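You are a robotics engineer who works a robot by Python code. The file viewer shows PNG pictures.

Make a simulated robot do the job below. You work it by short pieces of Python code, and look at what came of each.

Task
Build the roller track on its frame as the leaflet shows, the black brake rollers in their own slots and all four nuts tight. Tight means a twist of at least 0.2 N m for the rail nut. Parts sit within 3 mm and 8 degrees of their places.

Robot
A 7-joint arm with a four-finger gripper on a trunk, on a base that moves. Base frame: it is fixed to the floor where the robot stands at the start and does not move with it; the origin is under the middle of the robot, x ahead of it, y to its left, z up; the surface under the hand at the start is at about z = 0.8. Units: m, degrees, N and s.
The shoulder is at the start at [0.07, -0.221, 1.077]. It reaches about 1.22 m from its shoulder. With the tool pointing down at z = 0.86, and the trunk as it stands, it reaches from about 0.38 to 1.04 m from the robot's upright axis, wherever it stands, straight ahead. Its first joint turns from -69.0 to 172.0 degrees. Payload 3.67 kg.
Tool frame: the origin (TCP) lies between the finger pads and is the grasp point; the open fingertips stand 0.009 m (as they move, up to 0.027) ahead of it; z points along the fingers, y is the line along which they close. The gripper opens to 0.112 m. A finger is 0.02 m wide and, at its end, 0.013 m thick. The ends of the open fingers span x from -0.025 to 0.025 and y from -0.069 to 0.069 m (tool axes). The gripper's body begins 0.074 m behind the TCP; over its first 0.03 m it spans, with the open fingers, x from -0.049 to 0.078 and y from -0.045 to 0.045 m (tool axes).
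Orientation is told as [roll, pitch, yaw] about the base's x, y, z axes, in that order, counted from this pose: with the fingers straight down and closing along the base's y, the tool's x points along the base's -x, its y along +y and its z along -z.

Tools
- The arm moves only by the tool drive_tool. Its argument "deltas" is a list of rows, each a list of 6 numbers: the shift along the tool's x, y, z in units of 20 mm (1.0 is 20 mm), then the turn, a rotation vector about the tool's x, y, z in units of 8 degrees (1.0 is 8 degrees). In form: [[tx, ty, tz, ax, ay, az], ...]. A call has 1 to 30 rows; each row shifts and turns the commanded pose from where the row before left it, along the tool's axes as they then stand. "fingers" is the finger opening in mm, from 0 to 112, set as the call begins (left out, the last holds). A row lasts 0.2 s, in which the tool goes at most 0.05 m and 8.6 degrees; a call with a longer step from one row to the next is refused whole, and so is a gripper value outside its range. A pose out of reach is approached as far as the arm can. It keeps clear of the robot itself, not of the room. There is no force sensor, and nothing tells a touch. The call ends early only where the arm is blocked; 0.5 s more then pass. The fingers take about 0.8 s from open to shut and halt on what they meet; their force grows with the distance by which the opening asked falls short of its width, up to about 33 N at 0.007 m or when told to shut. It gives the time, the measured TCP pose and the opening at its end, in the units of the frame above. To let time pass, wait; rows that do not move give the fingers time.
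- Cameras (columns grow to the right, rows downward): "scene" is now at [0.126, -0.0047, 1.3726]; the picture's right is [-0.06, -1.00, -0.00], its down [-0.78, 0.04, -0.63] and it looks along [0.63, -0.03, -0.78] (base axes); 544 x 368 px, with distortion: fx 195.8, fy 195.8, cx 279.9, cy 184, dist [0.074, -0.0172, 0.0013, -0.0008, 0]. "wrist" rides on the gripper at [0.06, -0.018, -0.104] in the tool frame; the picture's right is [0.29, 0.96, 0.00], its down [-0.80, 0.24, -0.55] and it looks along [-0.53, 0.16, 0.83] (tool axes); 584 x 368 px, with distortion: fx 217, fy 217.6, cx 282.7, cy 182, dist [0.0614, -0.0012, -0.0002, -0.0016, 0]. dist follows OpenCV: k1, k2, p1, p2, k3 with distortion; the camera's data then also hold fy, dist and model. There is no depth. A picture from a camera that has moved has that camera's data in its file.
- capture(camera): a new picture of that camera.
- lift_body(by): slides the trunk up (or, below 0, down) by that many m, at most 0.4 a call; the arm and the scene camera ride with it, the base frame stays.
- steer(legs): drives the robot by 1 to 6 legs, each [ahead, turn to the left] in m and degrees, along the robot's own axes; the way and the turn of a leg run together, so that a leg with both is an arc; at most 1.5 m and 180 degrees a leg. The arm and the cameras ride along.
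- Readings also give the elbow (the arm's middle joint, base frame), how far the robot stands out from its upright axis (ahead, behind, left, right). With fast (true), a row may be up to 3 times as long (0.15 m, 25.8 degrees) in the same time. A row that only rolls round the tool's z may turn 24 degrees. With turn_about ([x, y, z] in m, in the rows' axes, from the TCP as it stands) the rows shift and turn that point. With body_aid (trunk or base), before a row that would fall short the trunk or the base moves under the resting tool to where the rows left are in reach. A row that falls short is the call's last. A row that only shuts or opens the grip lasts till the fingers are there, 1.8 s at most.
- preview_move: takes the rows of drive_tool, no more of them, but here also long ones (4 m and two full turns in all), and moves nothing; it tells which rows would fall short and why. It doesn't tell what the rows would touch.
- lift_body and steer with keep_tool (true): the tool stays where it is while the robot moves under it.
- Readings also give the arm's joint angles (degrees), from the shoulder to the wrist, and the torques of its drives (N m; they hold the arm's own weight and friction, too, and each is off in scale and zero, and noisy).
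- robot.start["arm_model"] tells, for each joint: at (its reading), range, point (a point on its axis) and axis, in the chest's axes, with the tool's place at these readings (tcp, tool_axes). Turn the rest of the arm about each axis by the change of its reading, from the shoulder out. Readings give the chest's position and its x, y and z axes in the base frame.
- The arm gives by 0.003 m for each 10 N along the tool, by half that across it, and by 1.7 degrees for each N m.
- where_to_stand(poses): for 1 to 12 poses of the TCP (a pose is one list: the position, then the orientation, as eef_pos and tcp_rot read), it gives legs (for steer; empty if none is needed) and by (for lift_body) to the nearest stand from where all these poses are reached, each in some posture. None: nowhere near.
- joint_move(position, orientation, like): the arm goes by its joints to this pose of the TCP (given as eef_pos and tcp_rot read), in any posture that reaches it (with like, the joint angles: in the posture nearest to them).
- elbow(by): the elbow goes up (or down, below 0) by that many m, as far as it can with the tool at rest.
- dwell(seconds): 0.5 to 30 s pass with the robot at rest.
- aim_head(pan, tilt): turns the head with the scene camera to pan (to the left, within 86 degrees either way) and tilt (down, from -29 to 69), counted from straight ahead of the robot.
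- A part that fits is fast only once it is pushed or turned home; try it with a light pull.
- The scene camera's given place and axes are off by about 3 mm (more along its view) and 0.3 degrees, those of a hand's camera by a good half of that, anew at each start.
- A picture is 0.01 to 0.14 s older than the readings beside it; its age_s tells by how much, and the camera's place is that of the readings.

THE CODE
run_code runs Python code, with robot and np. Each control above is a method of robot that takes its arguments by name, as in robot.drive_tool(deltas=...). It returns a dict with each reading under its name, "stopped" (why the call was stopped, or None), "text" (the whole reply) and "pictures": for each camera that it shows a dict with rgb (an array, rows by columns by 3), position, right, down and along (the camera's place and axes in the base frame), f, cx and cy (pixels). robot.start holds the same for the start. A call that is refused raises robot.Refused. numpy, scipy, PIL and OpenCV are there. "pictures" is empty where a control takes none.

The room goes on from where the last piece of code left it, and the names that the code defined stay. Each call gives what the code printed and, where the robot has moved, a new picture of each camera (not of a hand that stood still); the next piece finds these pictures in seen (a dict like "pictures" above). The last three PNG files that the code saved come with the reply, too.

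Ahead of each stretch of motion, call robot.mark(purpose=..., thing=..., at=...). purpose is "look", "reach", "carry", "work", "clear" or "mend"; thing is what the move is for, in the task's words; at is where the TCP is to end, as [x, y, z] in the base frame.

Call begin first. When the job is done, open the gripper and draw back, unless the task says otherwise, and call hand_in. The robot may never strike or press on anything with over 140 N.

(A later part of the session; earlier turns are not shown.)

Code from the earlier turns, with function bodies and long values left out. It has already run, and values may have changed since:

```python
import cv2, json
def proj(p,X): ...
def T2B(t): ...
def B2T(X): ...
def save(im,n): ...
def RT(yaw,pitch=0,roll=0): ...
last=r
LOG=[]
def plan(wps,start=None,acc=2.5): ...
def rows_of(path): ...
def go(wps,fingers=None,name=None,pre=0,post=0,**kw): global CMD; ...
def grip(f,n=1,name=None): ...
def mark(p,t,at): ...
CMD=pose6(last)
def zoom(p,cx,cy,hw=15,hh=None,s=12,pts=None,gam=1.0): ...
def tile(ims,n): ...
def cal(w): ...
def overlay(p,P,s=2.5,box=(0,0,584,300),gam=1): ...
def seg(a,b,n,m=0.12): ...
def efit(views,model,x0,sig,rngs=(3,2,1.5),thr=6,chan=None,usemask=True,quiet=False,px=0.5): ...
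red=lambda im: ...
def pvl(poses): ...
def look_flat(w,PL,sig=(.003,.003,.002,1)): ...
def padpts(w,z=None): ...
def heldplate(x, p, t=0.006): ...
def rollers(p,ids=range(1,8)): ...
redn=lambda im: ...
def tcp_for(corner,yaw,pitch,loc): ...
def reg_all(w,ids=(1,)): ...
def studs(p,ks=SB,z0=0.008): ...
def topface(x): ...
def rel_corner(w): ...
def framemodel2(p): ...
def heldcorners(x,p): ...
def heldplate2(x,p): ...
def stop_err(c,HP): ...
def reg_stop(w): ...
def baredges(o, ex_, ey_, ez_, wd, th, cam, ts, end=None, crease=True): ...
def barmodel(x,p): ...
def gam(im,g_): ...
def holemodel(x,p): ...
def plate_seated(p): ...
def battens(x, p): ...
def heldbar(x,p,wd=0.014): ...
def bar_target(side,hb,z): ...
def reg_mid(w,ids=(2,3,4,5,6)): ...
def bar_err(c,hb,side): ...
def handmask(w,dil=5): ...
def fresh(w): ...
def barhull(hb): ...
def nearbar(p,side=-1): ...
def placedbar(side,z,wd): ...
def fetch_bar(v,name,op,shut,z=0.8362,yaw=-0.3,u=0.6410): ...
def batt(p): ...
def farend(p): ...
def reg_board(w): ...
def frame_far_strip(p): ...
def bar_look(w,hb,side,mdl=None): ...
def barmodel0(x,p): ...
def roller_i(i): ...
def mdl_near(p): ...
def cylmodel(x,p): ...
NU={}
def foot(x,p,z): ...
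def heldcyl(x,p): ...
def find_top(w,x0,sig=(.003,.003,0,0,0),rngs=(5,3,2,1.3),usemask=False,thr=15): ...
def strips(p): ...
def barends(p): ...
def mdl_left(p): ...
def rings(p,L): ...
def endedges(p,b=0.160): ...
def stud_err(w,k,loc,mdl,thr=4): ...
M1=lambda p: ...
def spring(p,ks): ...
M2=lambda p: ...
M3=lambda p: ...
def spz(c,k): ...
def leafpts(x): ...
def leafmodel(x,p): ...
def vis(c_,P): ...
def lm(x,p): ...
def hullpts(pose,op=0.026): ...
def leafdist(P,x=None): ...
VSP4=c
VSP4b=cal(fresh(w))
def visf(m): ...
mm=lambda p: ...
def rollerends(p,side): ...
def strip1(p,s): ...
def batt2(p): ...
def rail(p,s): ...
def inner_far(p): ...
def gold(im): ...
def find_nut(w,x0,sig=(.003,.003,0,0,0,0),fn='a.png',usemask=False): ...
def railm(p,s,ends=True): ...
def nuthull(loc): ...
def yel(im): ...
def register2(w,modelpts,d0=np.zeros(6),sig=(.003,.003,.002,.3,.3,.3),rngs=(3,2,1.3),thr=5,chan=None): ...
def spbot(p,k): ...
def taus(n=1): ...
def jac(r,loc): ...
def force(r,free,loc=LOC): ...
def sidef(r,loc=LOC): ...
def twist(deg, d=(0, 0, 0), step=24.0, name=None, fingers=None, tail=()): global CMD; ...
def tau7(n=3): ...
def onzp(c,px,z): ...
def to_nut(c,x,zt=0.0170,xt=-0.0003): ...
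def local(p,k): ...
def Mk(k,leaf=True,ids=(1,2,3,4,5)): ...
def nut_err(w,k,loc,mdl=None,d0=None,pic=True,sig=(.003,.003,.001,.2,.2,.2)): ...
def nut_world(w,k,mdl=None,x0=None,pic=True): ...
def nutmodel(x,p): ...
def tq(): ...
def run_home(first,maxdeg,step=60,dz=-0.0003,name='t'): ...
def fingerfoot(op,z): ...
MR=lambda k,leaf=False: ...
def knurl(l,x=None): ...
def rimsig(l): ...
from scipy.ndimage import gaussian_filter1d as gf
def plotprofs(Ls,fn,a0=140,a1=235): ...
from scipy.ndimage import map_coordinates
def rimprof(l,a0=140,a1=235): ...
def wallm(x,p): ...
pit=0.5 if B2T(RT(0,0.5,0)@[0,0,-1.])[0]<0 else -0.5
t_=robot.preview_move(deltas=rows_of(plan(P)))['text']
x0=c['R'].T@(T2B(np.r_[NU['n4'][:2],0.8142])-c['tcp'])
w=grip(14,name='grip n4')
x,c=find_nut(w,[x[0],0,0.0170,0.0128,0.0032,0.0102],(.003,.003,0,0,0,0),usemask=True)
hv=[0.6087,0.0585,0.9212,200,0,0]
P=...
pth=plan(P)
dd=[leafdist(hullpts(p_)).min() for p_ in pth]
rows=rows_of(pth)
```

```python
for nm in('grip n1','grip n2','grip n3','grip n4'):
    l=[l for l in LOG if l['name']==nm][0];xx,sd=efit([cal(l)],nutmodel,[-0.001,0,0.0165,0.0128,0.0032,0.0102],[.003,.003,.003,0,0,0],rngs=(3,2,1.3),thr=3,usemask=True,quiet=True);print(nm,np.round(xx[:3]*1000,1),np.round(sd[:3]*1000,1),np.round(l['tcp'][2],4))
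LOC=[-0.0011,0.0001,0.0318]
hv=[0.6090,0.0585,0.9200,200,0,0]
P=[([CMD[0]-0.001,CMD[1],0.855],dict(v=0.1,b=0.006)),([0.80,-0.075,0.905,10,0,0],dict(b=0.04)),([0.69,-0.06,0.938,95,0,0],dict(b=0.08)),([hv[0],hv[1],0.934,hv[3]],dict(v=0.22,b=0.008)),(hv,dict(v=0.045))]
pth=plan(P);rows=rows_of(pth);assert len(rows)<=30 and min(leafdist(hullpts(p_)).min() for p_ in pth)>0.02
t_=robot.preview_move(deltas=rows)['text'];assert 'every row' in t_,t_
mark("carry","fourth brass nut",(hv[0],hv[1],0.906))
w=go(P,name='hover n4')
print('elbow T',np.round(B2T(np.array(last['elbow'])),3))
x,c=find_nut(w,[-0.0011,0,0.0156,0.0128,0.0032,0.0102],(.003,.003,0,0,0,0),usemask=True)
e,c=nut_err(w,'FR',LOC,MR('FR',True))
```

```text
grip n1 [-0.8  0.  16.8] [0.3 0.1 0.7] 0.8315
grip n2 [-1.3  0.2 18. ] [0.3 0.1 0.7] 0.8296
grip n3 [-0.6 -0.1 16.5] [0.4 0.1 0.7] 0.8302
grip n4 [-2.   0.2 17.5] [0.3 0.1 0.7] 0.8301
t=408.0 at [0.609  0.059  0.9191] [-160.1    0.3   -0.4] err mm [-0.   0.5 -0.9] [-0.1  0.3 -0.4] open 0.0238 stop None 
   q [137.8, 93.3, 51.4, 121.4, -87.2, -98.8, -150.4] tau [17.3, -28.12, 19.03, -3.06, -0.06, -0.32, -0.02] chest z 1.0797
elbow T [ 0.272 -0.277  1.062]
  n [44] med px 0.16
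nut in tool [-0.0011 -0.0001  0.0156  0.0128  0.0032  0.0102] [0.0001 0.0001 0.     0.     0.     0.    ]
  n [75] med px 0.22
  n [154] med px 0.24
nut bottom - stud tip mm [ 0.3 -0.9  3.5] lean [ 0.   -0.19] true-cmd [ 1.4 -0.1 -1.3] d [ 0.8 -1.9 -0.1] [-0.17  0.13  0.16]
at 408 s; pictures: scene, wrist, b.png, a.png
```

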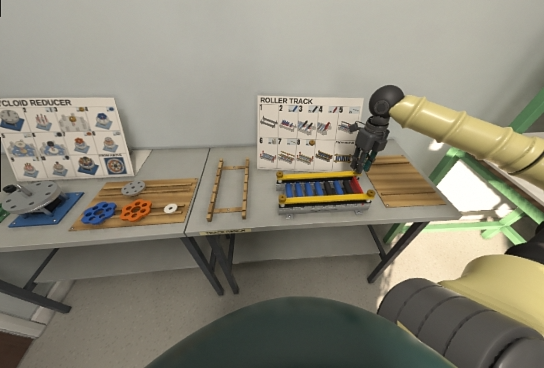

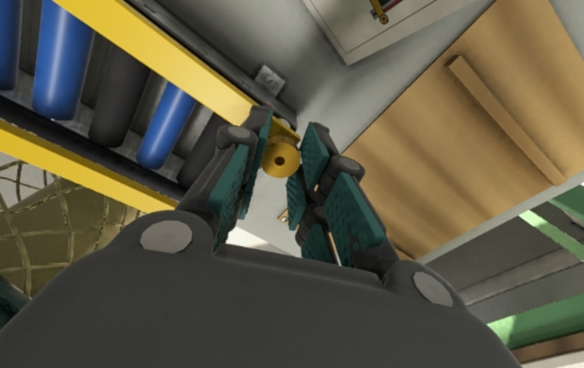

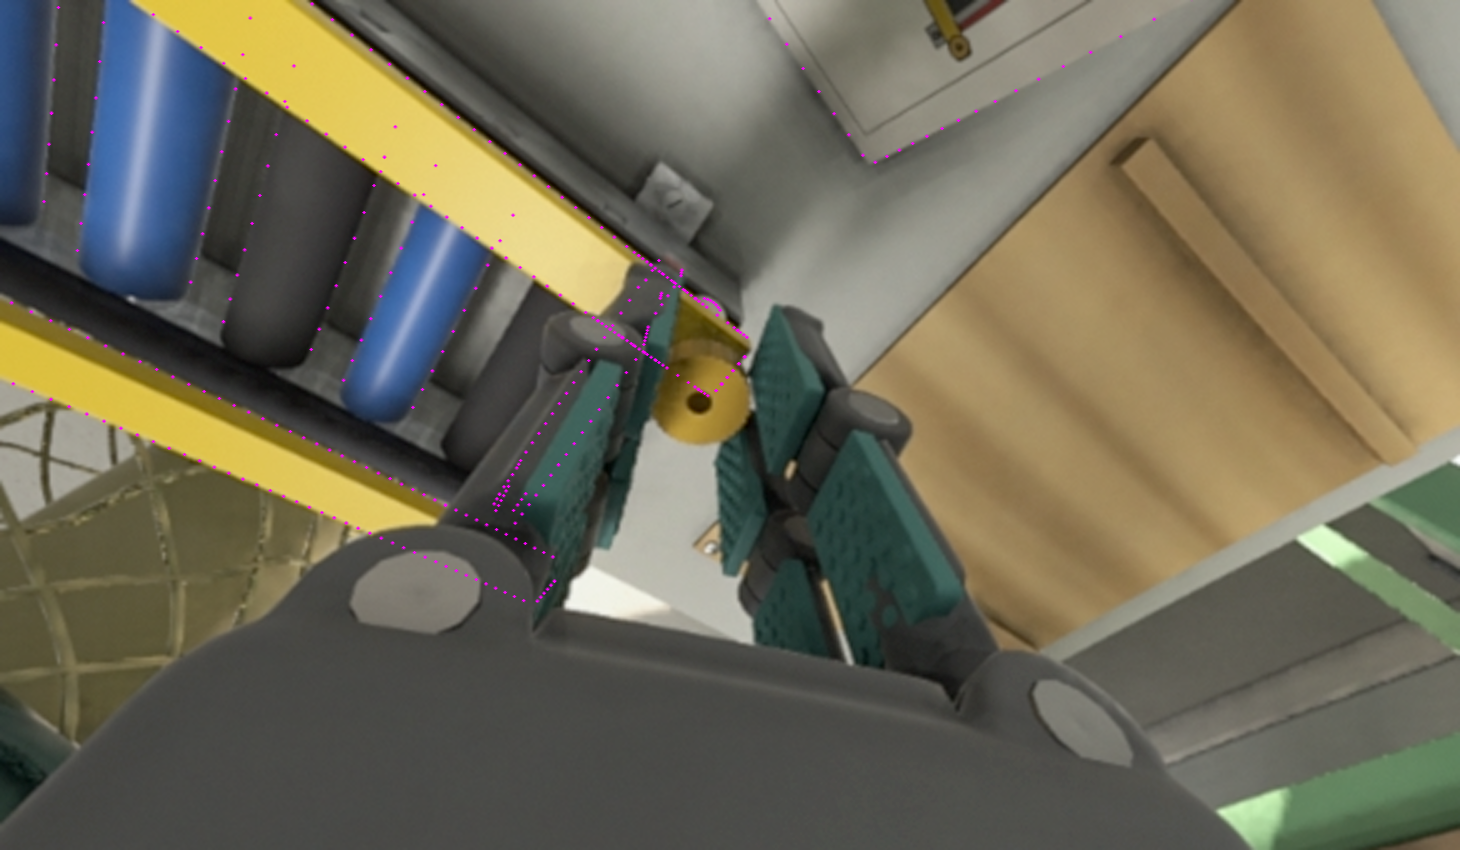

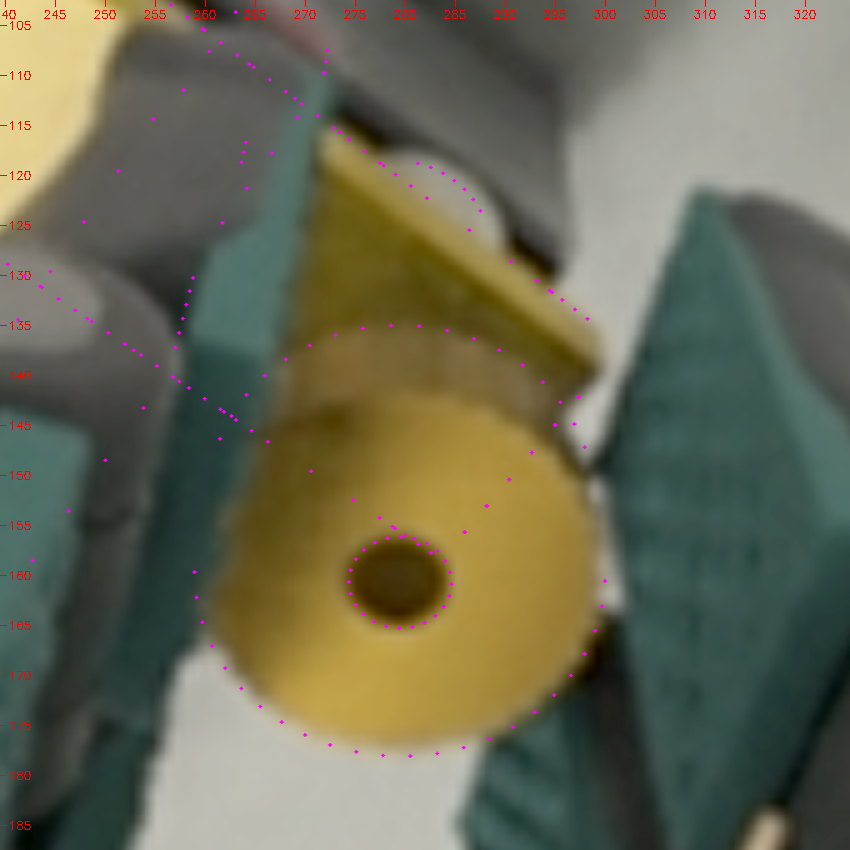

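```python
w=go([([CMD[0]+0.0002,CMD[1]+0.0003,CMD[2]-0.0008],dict(v=0.02,b=0.0002)),([CMD[0]+0.0002,CMD[1]+0.0003,0.9128],dict(v=0.015))],name='n4 on')
e,c=nut_err(w,'FR',LOC,MR('FR',True),pic=False);print('side',np.round(sidef(last),1))
assert e[2]<-0.0028
w=go([([CMD[0],CMD[1],0.9055],dict(v=0.02))],name='n4 on2')
e,c=nut_err(w,'FR',LOC,MR('FR',True),pic=False);print('side',np.round(sidef(last),1),last["joints allow a turn about the tool's z of"])
for a in (312,336,360,384,408): print(a,robot.preview_move(deltas=[[0,0,0,0,0,3.]]*(a//24))['text'][:120])
```

```text
t=409.1 at [0.6093 0.0585 0.911 ] [-160.2    0.2   -0.4] err mm [ 0.1 -0.3 -1.8] [-0.2  0.2 -0.4] open 0.0238 stop None 
   q [137.5, 93.4, 50.9, 121.4, -87.6, -98.1, -150.5] tau [16.16, -27.92, 18.72, -3.45, -0.24, -0.6, -0.12] chest z 1.0797
  n [72] med px 0.25
  n [144] med px 0.3
nut bottom - stud tip mm [ 1.2 -0.7 -3.3] lean [ 0.02 -0.27] true-cmd [ 2.  -0.2 -0.9] d [ 1.5 -1.3  0.5] [-0.13  0.12  0.19]
side [-0.3 -1.5]
t=409.6 at [0.6106 0.0591 0.9087] [-160.     0.3   -0.3] err mm [1.4 0.3 3.2] [ 0.   0.3 -0.3] open 0.0238 stop None 
   q [137.2, 93.5, 50.7, 121.6, -88.0, -97.6, -150.5] tau [12.64, -25.67, 14.08, -3.02, 0.04, -1.46, -0.01] chest z 1.0799
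  n [68] med px 0.25
  n [143] med px 0.26
nut bottom - stud tip mm [ 1.2  0.1 -6.8] lean [-0.1  -0.18] true-cmd [2.  0.6 2.8] d [ 0.5 -1.1  0.1] [-0.17  0.08  0.09]
side [-3.4 -3.3] [320.0, -20.0]
312 every row is in reach
336 would fall short: row 14 (row 14: joint 7 at its end (1 is at the shoulder); short by 0.0 m and 13.0 degrees; another po
360 would fall short: row 14, 15 (row 14: joint 7 at its end (1 is at the shoulder); short by 0.0 m and 13.0 degrees; anothe
384 would fall short: row 14, 15, 16 (row 14: joint 7 at its end (1 is at the shoulder); short by 0.0 m and 13.0 degrees; an
408 would fall short: row 14, 15, 16, 17 (row 14: joint 7 at its end (1 is at the shoulder); short by 0.0 m and 13.0 degrees
at 410 s; pictures: scene, wrist
```

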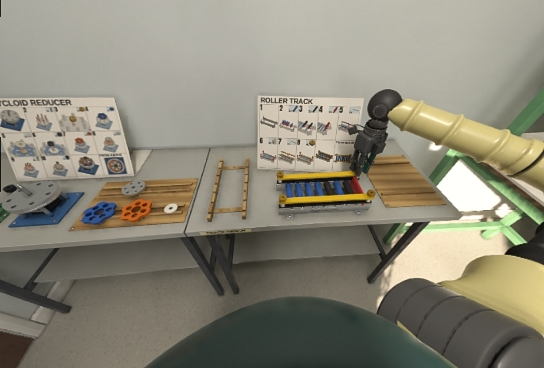

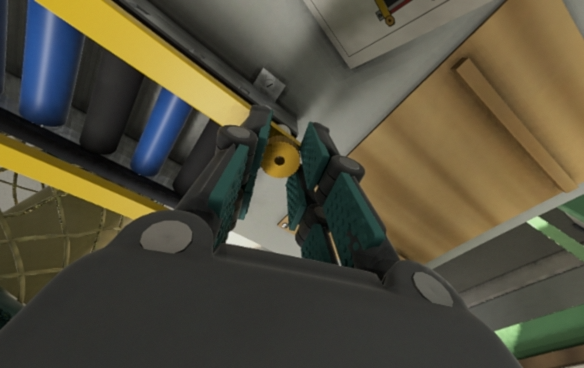

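```python
mark("work","fourth brass nut",(CMD[0],CMD[1],0.904))
w=twist(314,(0,0.0002,0.0010),name='n4 t1');TOT=314
print('side',np.round(sidef(last),1))
w=twist(-330,fingers=36,name='n4 back1')
x,c=nut_world(w,'FR',MR('FR',True))
```

```text
t=412.9 at [0.61   0.0598 0.9062] [-114.     0.1   -0.1] err mm [ 0.8  0.8 -0.3] [ 0.   0.1 -0.1] open 0.0238 stop None 
   q [136.9, 93.2, 50.8, 121.6, -88.0, -97.7, 163.7] tau [15.4, -25.72, 17.35, -3.79, -0.43, -0.4, -0.26] chest z 1.0797
side [ 0.7 -1.4]
t=416.8 at [0.6092 0.06   0.9053] [-144.1    0.1   -0.3] err mm [-0.   1.  -1.2] [-0.1  0.1 -0.3] open 0.0364 stop None 
   q [137.6, 93.5, 50.1, 121.6, -88.1, -97.7, -166.4] tau [16.91, -26.94, 19.16, -2.93, -0.12, -0.15, 0.0] chest z 1.0797
  n [63] med px 0.21
  n [131] med px 0.14
  n [64] med px 0.11
nut top - stud tip mm [ 0.41 -0.16  6.34] [0.15 0.18 0.41] in tool [-1.2 -0.3 15.9] true-cmd [ 1.5  0.3 -1. ]
at 417 s; pictures: scene, wrist, a.png
```

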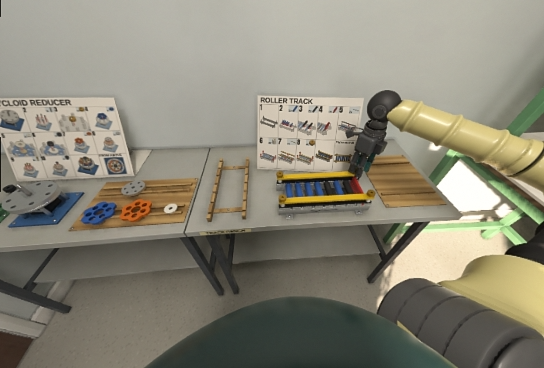

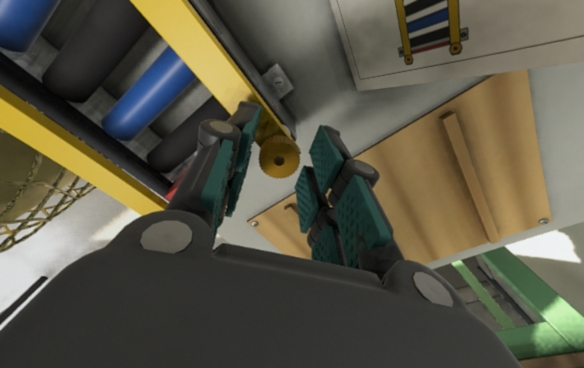

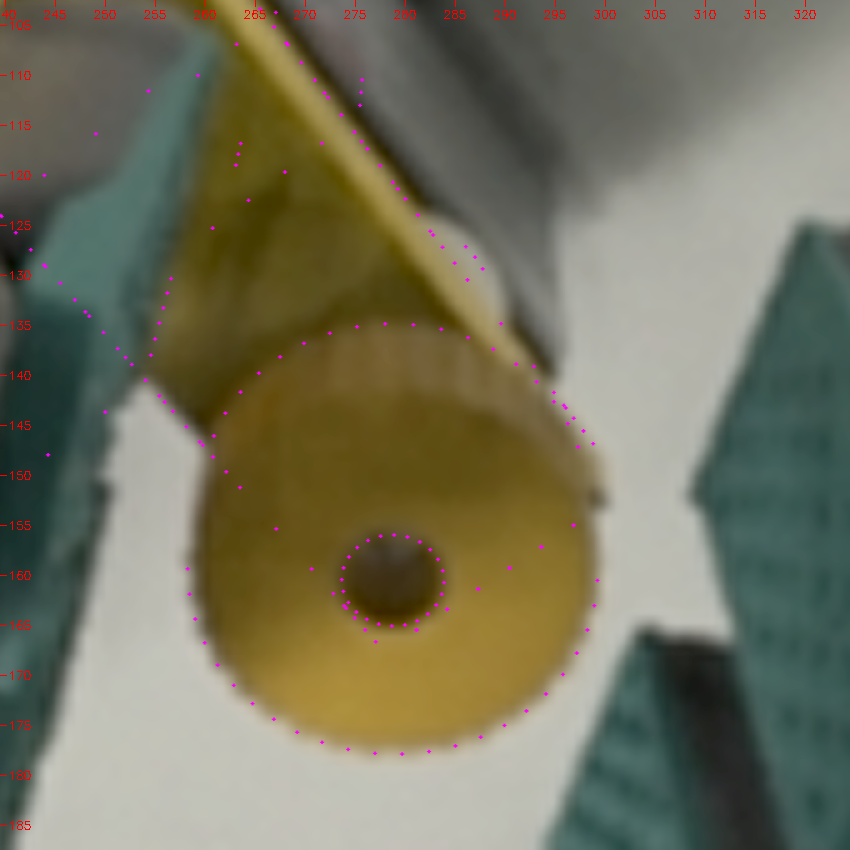

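```python
for i,d_ in enumerate([(-0.0004,-0.0002,-0.0005),(0,0,-0.0007),(0,0,-0.0007)]):
    w=twist(330,d_,fingers=17.5,name='n4 t%d'%(i+2));TOT+=330
    print(TOT,'side',np.round(sidef(last),1))
    if tq()>0.15: break
    w=twist(-330,fingers=36,name='n4 back%d'%(i+2))
    x,c=nut_world(w,'FR',MR('FR',True),x0=[0,0,0.0055-0.001*i],pic=False)
save(tile([zoom(l,282,148,28,28,7,gam=0.7) for l in LOG if l['name'] and l['name'].startswith('n4 back')],4),'b.png')
```

```text
t=420.8 at [0.6089 0.0602 0.905 ] [-114.3    0.    -0.1] err mm [ 0.1  1.4 -1. ] [-0.3  0.  -0.1] open 0.0237 stop None 
   q [137.1, 93.4, 50.4, 121.6, -88.1, -97.8, 163.8] tau [17.19, -26.84, 19.15, -2.99, -0.07, -1.01, -0.15] chest z 1.0797
644 side [-1.9 -2.3]
t=424.6 at [0.6089 0.06   0.9049] [-144.2   -0.1   -0.2] err mm [ 0.1  1.2 -1.1] [-0.2 -0.1 -0.2] open 0.0362 stop None 
   q [137.7, 93.4, 49.8, 121.5, -88.1, -97.7, -166.5] tau [16.47, -28.34, 18.72, -3.26, 0.03, -0.18, -0.03] chest z 1.0797
  n [63] med px 0.24
  n [133] med px 0.15
  n [65] med px 0.09
nut top - stud tip mm [ 0.39 -0.19  5.36] [0.15 0.18 0.41] in tool [-1.1 -0.6 15.9] true-cmd [ 1.9  0.2 -1.4]
t=428.6 at [0.6083 0.06   0.9044] [-114.5    0.2    0. ] err mm [-0.5  1.2 -0.9] [-0.5  0.2  0. ] open 0.0235 stop None 
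   q [137.2, 93.5, 50.3, 121.7, -88.3, -97.5, 163.9] tau [17.33, -28.72, 19.57, -3.14, -0.05, 0.48, -0.12] chest z 1.0797
974 side [1.8 2.2]
t=432.5 at [0.6085 0.0594 0.9045] [-144.1    0.1   -0.1] err mm [-0.3  0.6 -0.8] [-0.1  0.1 -0.1] open 0.0366 stop None 
   q [137.7, 93.5, 49.9, 121.7, -88.2, -97.7, -166.4] tau [16.3, -27.98, 18.29, -3.24, 0.01, -0.22, -0.09] chest z 1.0797
  n [63] med px 0.21
  n [126] med px 0.13
  n [65] med px 0.11
nut top - stud tip mm [ 0.39 -0.25  4.41] [0.15 0.18 0.42] in tool [-0.7  0.  17.2] true-cmd [ 1.2  0.3 -0.3]
t=436.5 at [0.6091 0.0588 0.9047] [-114.1    0.1   -0. ] err mm [ 0.3 -0.   0.1] [-0.1  0.1 -0. ] open 0.0236 stop None 
   q [137.2, 93.5, 50.3, 121.8, -88.5, -97.6, 163.8] tau [16.57, -27.5, 18.64, -3.27, 0.07, -1.08, -0.08] chest z 1.0797
1304 side [-2.5 -2.1]
t=440.3 at [0.6088 0.0591 0.9047] [-144.     0.    -0.2] err mm [0.  0.3 0.1] [ 0.   0.  -0.2] open 0.0362 stop None 
   q [137.7, 93.5, 49.8, 121.6, -88.0, -97.6, -166.5] tau [16.66, -28.31, 18.61, -2.69, 0.01, -0.17, 0.0] chest z 1.0797
  n [62] med px 0.23
  n [128] med px 0.13
  n [64] med px 0.09
nut top - stud tip mm [ 0.39 -0.2   3.53] [0.15 0.18 0.41] in tool [-0.8  0.3 16.9] true-cmd [ 1.2  0.7 -0.9]
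at 440 s; pictures: scene, wrist, b.png
```

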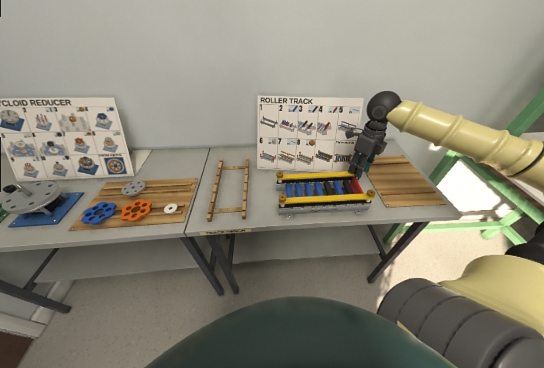

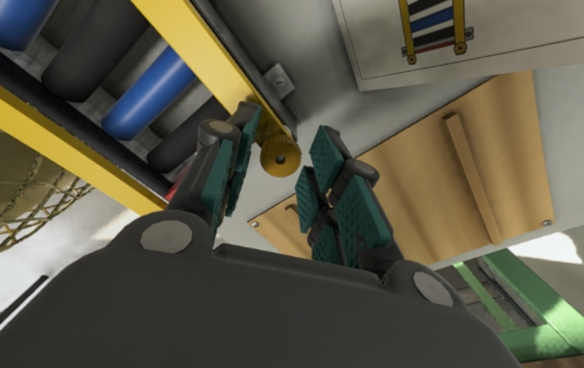

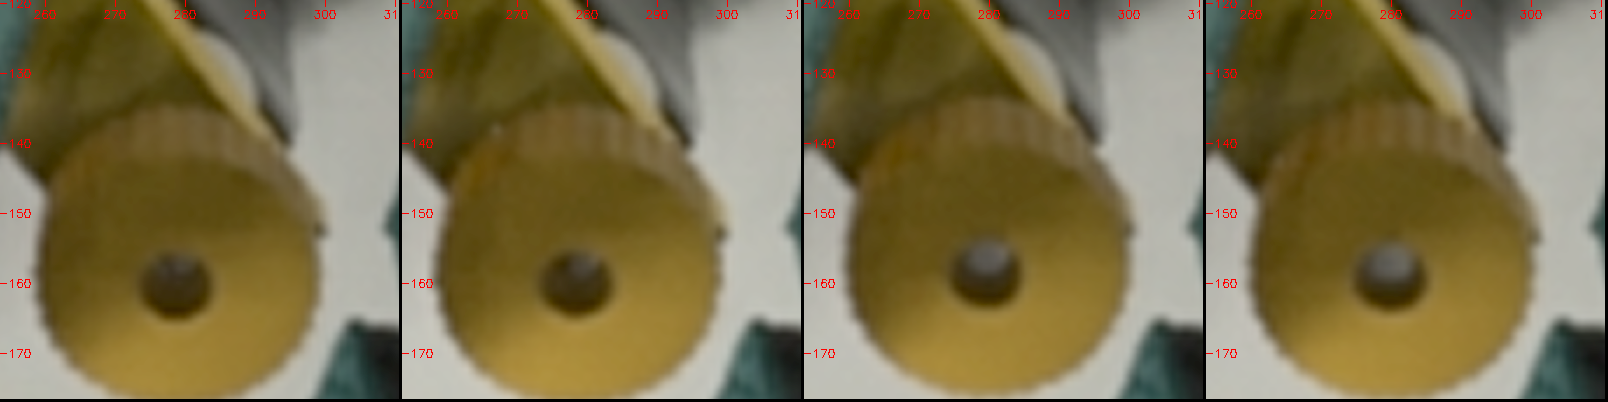

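```python
w=twist(222,(0,0,-0.0004),fingers=14,name='n4 t5',tail=(10,4,2));t=222
while tq()<0.13 and t+45<=320:
    w=twist(45,name='n4 t5',tail=(10,4,2));t+=45
TOT+=t;print(TOT,t,'side',np.round(sidef(last),1))
```

```text
t=443.6 at [0.6095 0.0594 0.904 ] [-5.8 -0.1  0.3] err mm [ 0.7  0.6 -0.2] [ 0.2 -0.1  0.3] open 0.0237 stop None 
   q [137.3, 93.5, 50.1, 121.6, -88.2, -97.3, 55.2] tau [15.49, -26.59, 17.49, -2.84, 0.01, -0.88, 0.2] chest z 1.0797
1526 222 side [-1.8 -1.7]
at 444 s; pictures: scene, wrist
```

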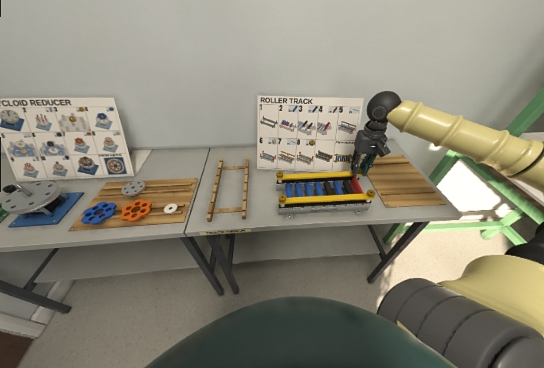

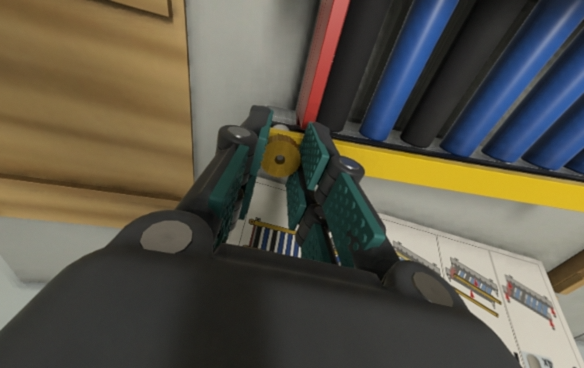

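```python
wa=fresh(w)
w=twist(17,step=4.5,name='n4 snug');TOT+=17
wb=fresh(w)
l1=[l for l in LOG if l['name']=='n1 t11'][-1];l2=[l for l in LOG if l['name']=='n1 snug'][-1];l3=[l for l in LOG if l['name']=='n2 t4'][-1];l4=[l for l in LOG if l['name']=='n2 snug'][-1]
plotprofs([wa,wb,l1,l2,l3,l4],'a.png')
```

```text
t=444.8 at [0.6094 0.0592 0.904 ] [-22.9  -0.2   0.5] err mm [ 0.6  0.4 -0.2] [ 0.1 -0.2  0.5] open 0.0237 stop None 
   q [137.3, 93.6, 50.2, 121.7, -88.3, -97.4, 72.3] tau [16.48, -26.66, 18.76, -3.23, -0.06, -1.09, 0.29] chest z 1.0797
at 445 s; pictures: scene, wrist, a.png
```

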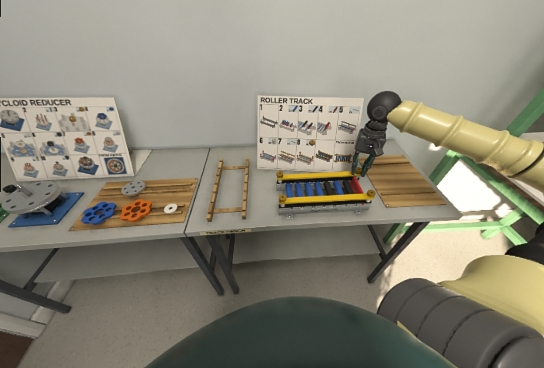

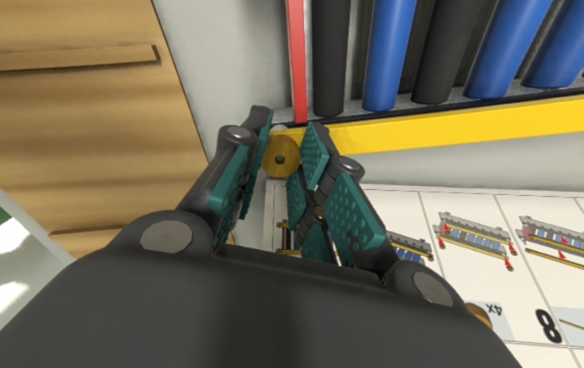

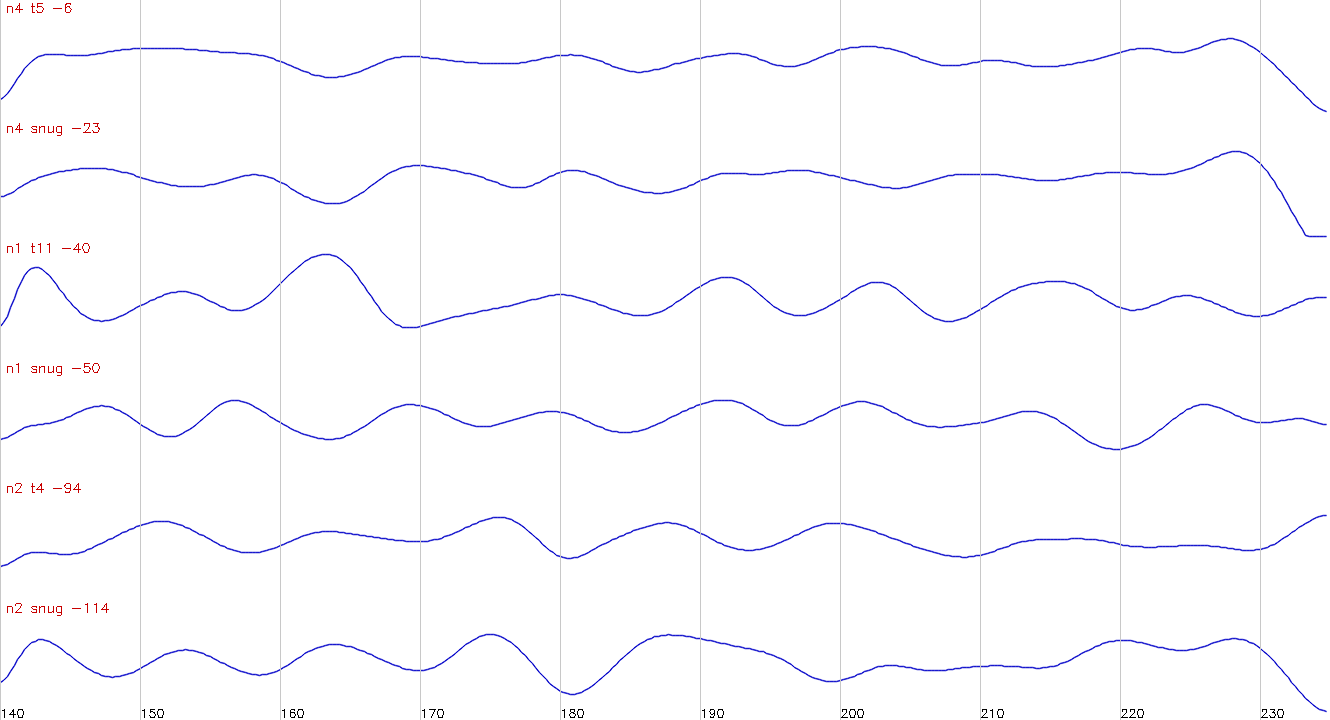

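```python
w=twist(28,step=4.7,name='n4 snug2');TOT+=28
wc=fresh(w)
def rimprof(l,a0=140,a1=235,ch=2):
    c=cal(l);xx,sd=efit([c],nutmodel,[-0.0008,0,0.017,0.0128,0.0032,0.0102],[.003,.003,0,0,0,0],rngs=(3,2,1.3),thr=3,usemask=True,quiet=True)
    ad=np.arange(a0,a1,0.25);an=np.radians(ad);g=l['rgb'].astype(np.float32);g=g.mean(2) if a0>100 else g[...,0]
    def ring(r,z=0):
        q=proj(c,c['tcp']+np.stack([xx[0]+r*np.cos(an),xx[1]+r*np.sin(an),np.full(len(an),xx[2]+z)],1)@c['R'].T);return map_coordinates(g,[q[:,1],q[:,0]],order=3)
    pr=np.mean([ring(r) for r in np.linspace(0.0119,0.0137,10)],0) if a0>100 else np.mean([ring(0.0128,z) for z in np.linspace(0.002,0.008,10)],0)
    pr=gf(pr,3);return ad,(pr-gf(pr,20))*2
plotprofs([wa,wb,wc],'a.png');plotprofs([wa,wb,wc,l1,l2,l3,l4],'b.png',-50,50)
```

```text
t=446.3 at [0.6094 0.0589 0.9039] [-50.6   0.2   0.4] err mm [ 0.6  0.1 -0.3] [0.4 0.2 0.4] open 0.0237 stop None 
   q [137.3, 93.6, 50.2, 121.7, -88.3, -97.4, 100.1] tau [16.72, -26.71, 18.67, -3.01, 0.03, -1.02, 0.32] chest z 1.0797
at 446 s; pictures: scene, wrist, a.png, b.png
```

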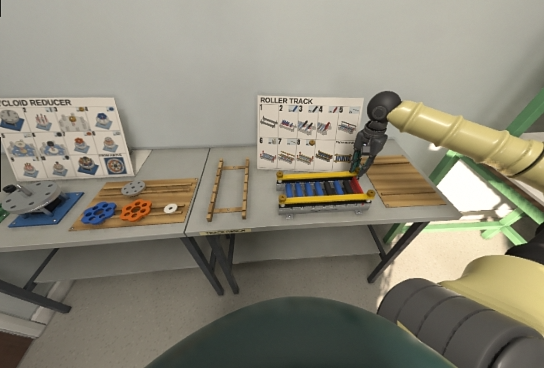

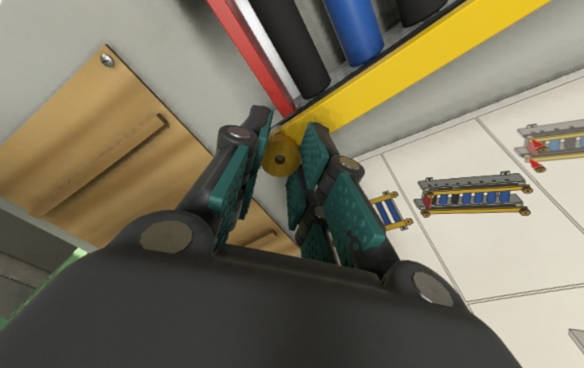

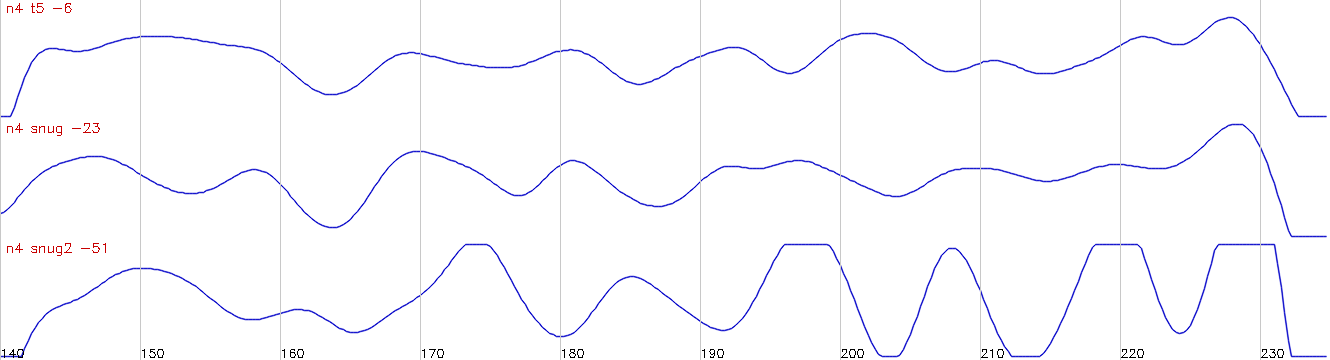

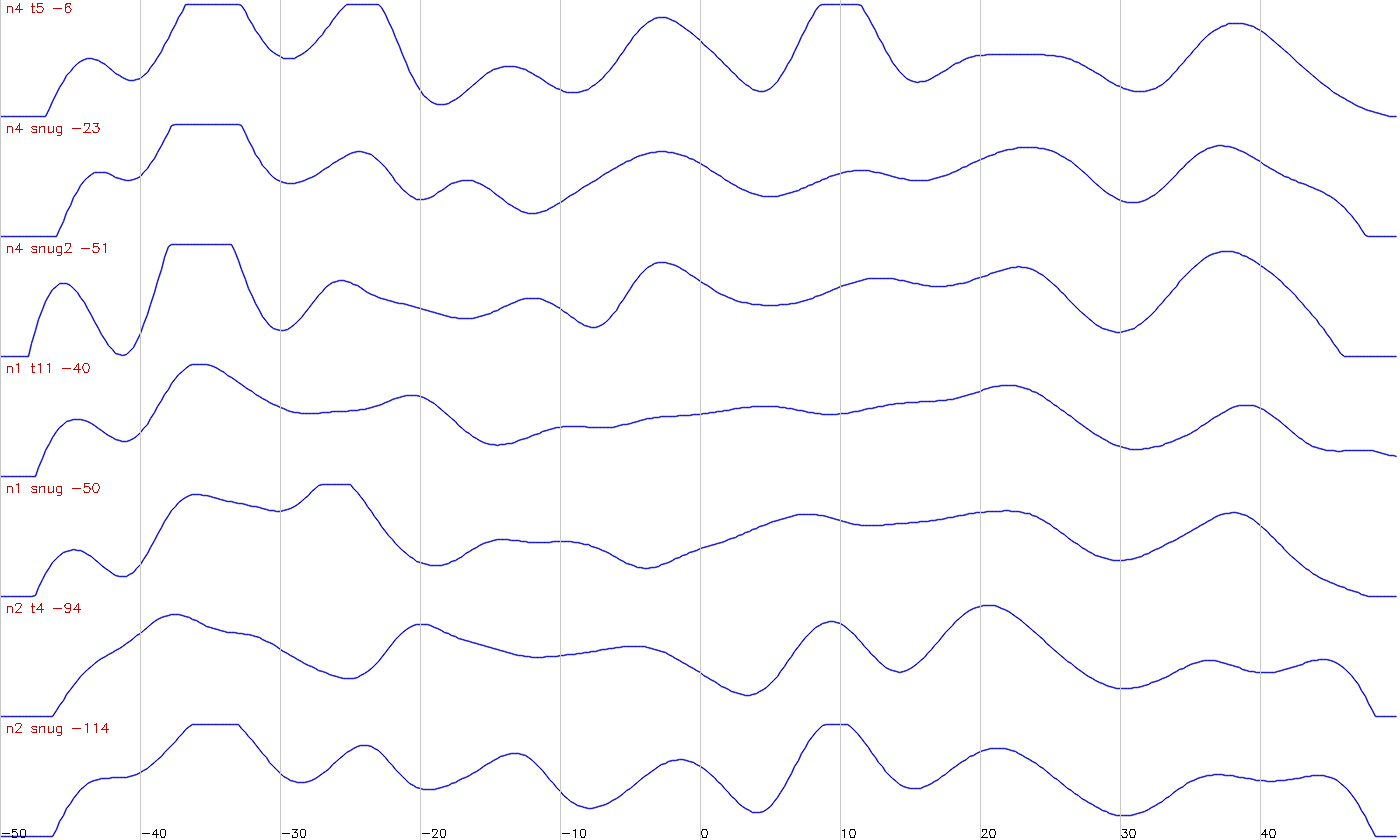

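```python
fin=[0.50,0.17,1.07,0,0,0]
P=[([CMD[0],CMD[1],0.96],dict(v=0.15,b=0.025)),(fin,dict(v=0.2))]
pth=plan(P);print(np.round(pth[:,:4],3),min(leafdist(hullpts(p_)).min() for p_ in pth))
t_=robot.preview_move(deltas=rows_of(pth))['text'];assert 'every row' in t_,t_
mark("clear","fourth brass nut",fin)
w=go(P,fingers=64,pre=1,name='final')
print('elbow T',np.round(B2T(np.array(last['elbow'])),3))
v=fresh(w);s=robot.capture(camera='scene')['pictures']['scene']
save(cv2.resize(v['rgb'],None,fx=2.5,fy=2.5,interpolation=cv2.INTER_CUBIC),'a.png')
save(zoom(s,320,160,70,70,7,gam=0.8),'b.png')
```

```text
[[  0.609   0.059   0.904 -51.   ]
 [  0.609   0.059   0.915 -51.   ]
 [  0.609   0.059   0.943 -50.861]
 [  0.598   0.069   0.97  -46.162]
 [  0.582   0.086   0.987 -38.429]
 [  0.565   0.103   1.004 -30.691]
 [  0.549   0.12    1.02  -22.952]
 [  0.532   0.137   1.037 -15.214]
 [  0.516   0.154   1.054  -7.486]
 [  0.504   0.166   1.066  -1.872]
 [  0.5     0.17    1.07    0.   ]] 0.09440053329226075
t=449.6 at [0.5015 0.1705 1.0702] [-0.1 -0.2  0.2] err mm [1.5 0.5 0.2] [-0.1 -0.2  0.2] open 0.0637 stop None 
   q [147.3, 82.9, 60.0, 132.2, -66.8, -105.2, 71.0] tau [16.85, -27.09, 15.25, -7.0, 0.0, -0.17, -0.04] chest z 1.0797
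elbow T [ 0.319 -0.253  1.152]
at 450 s; pictures: scene, wrist, a.png, b.png
```

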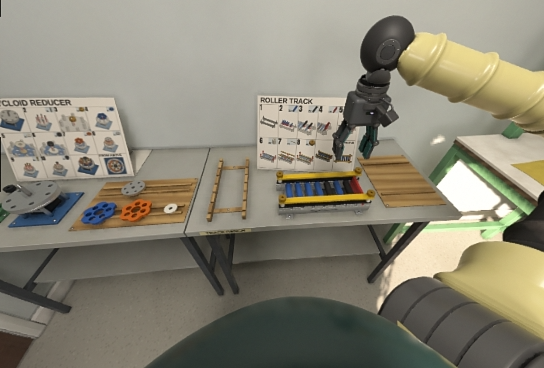

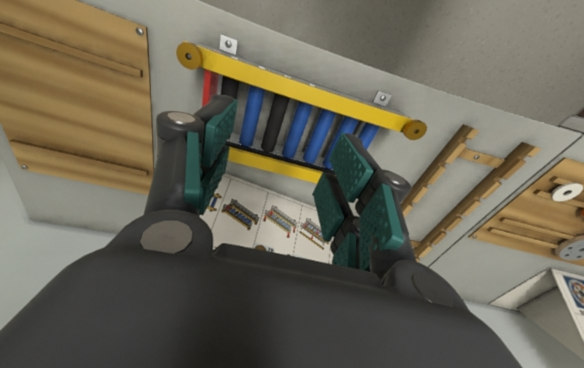

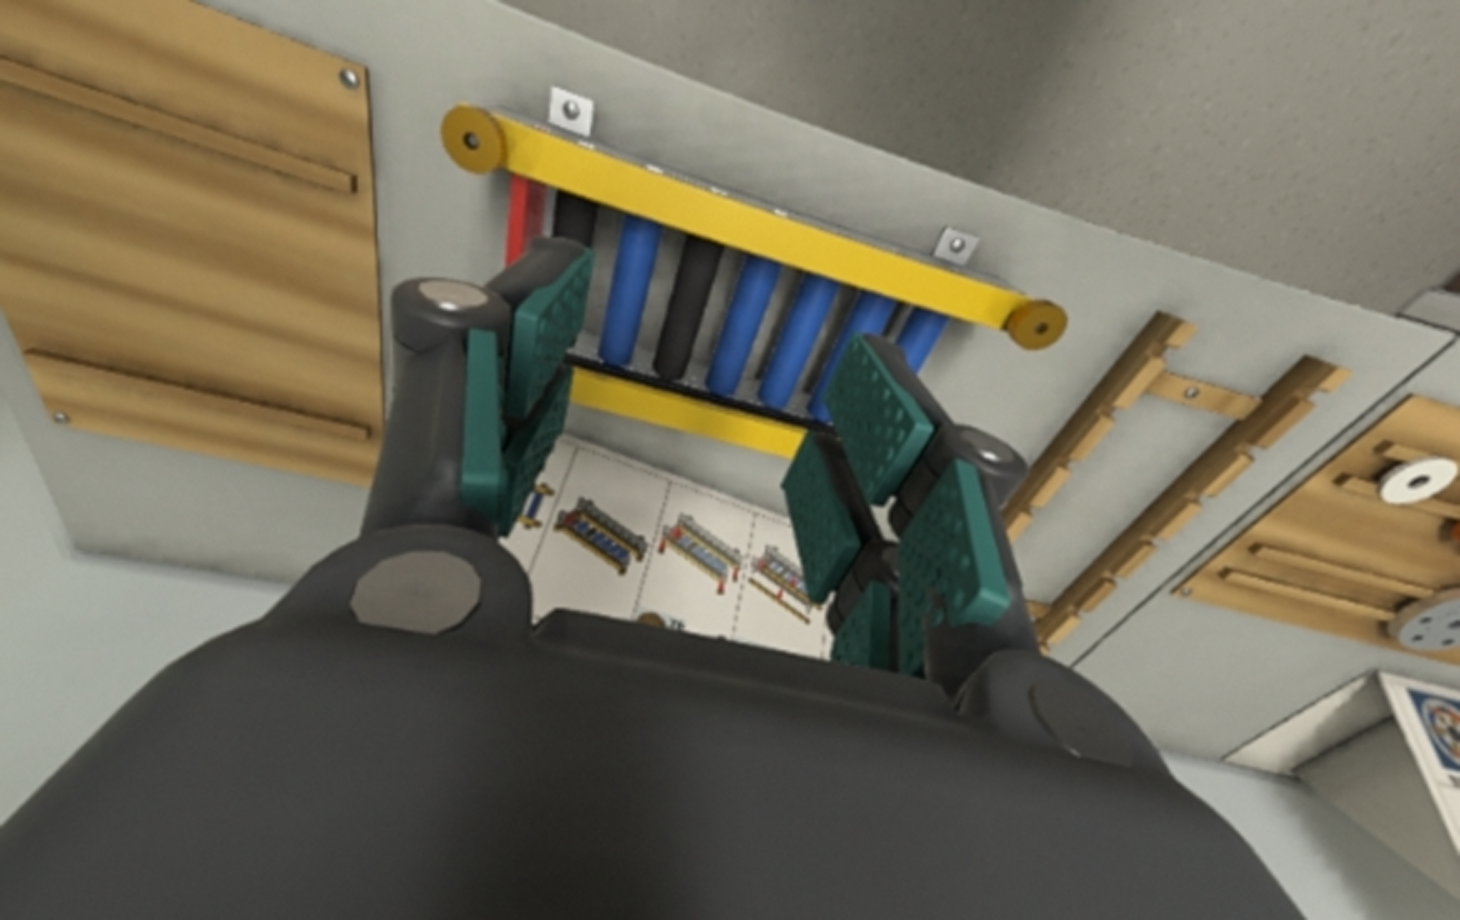

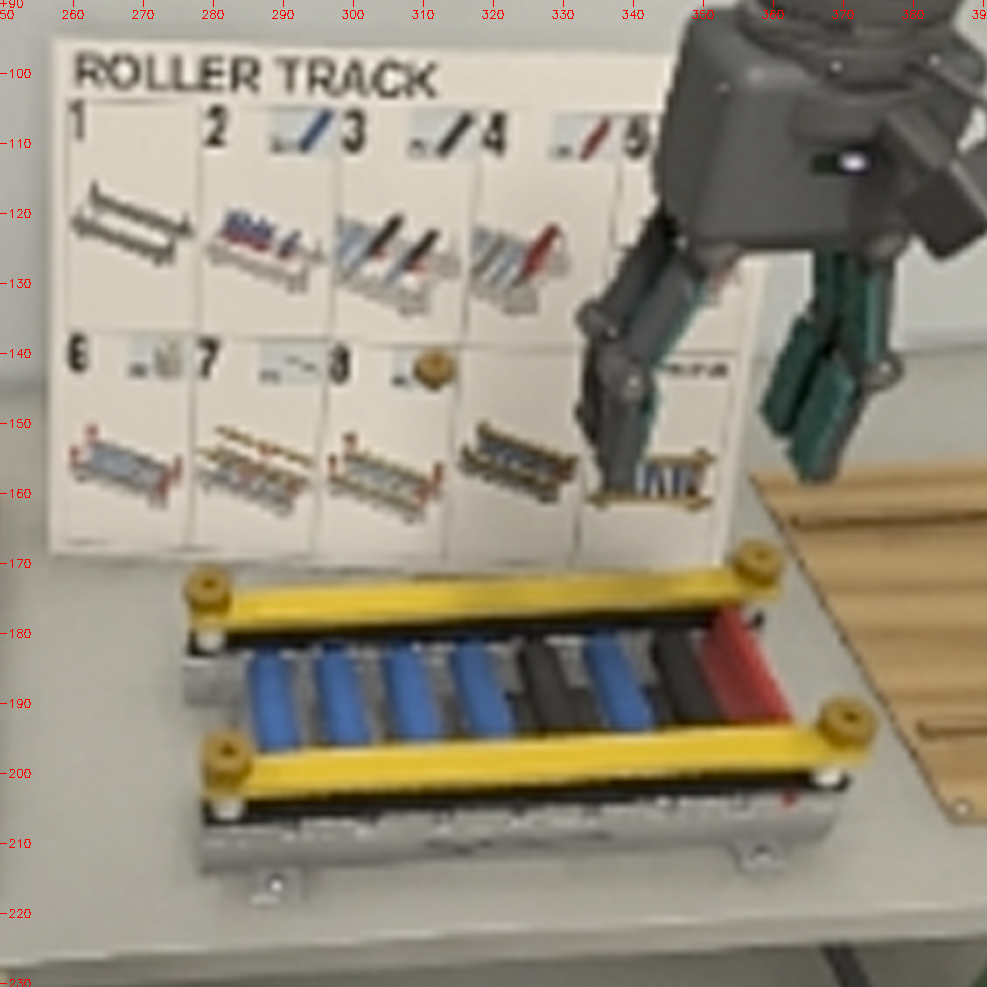

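Request:
hand_in()

```text
Handed in.
```

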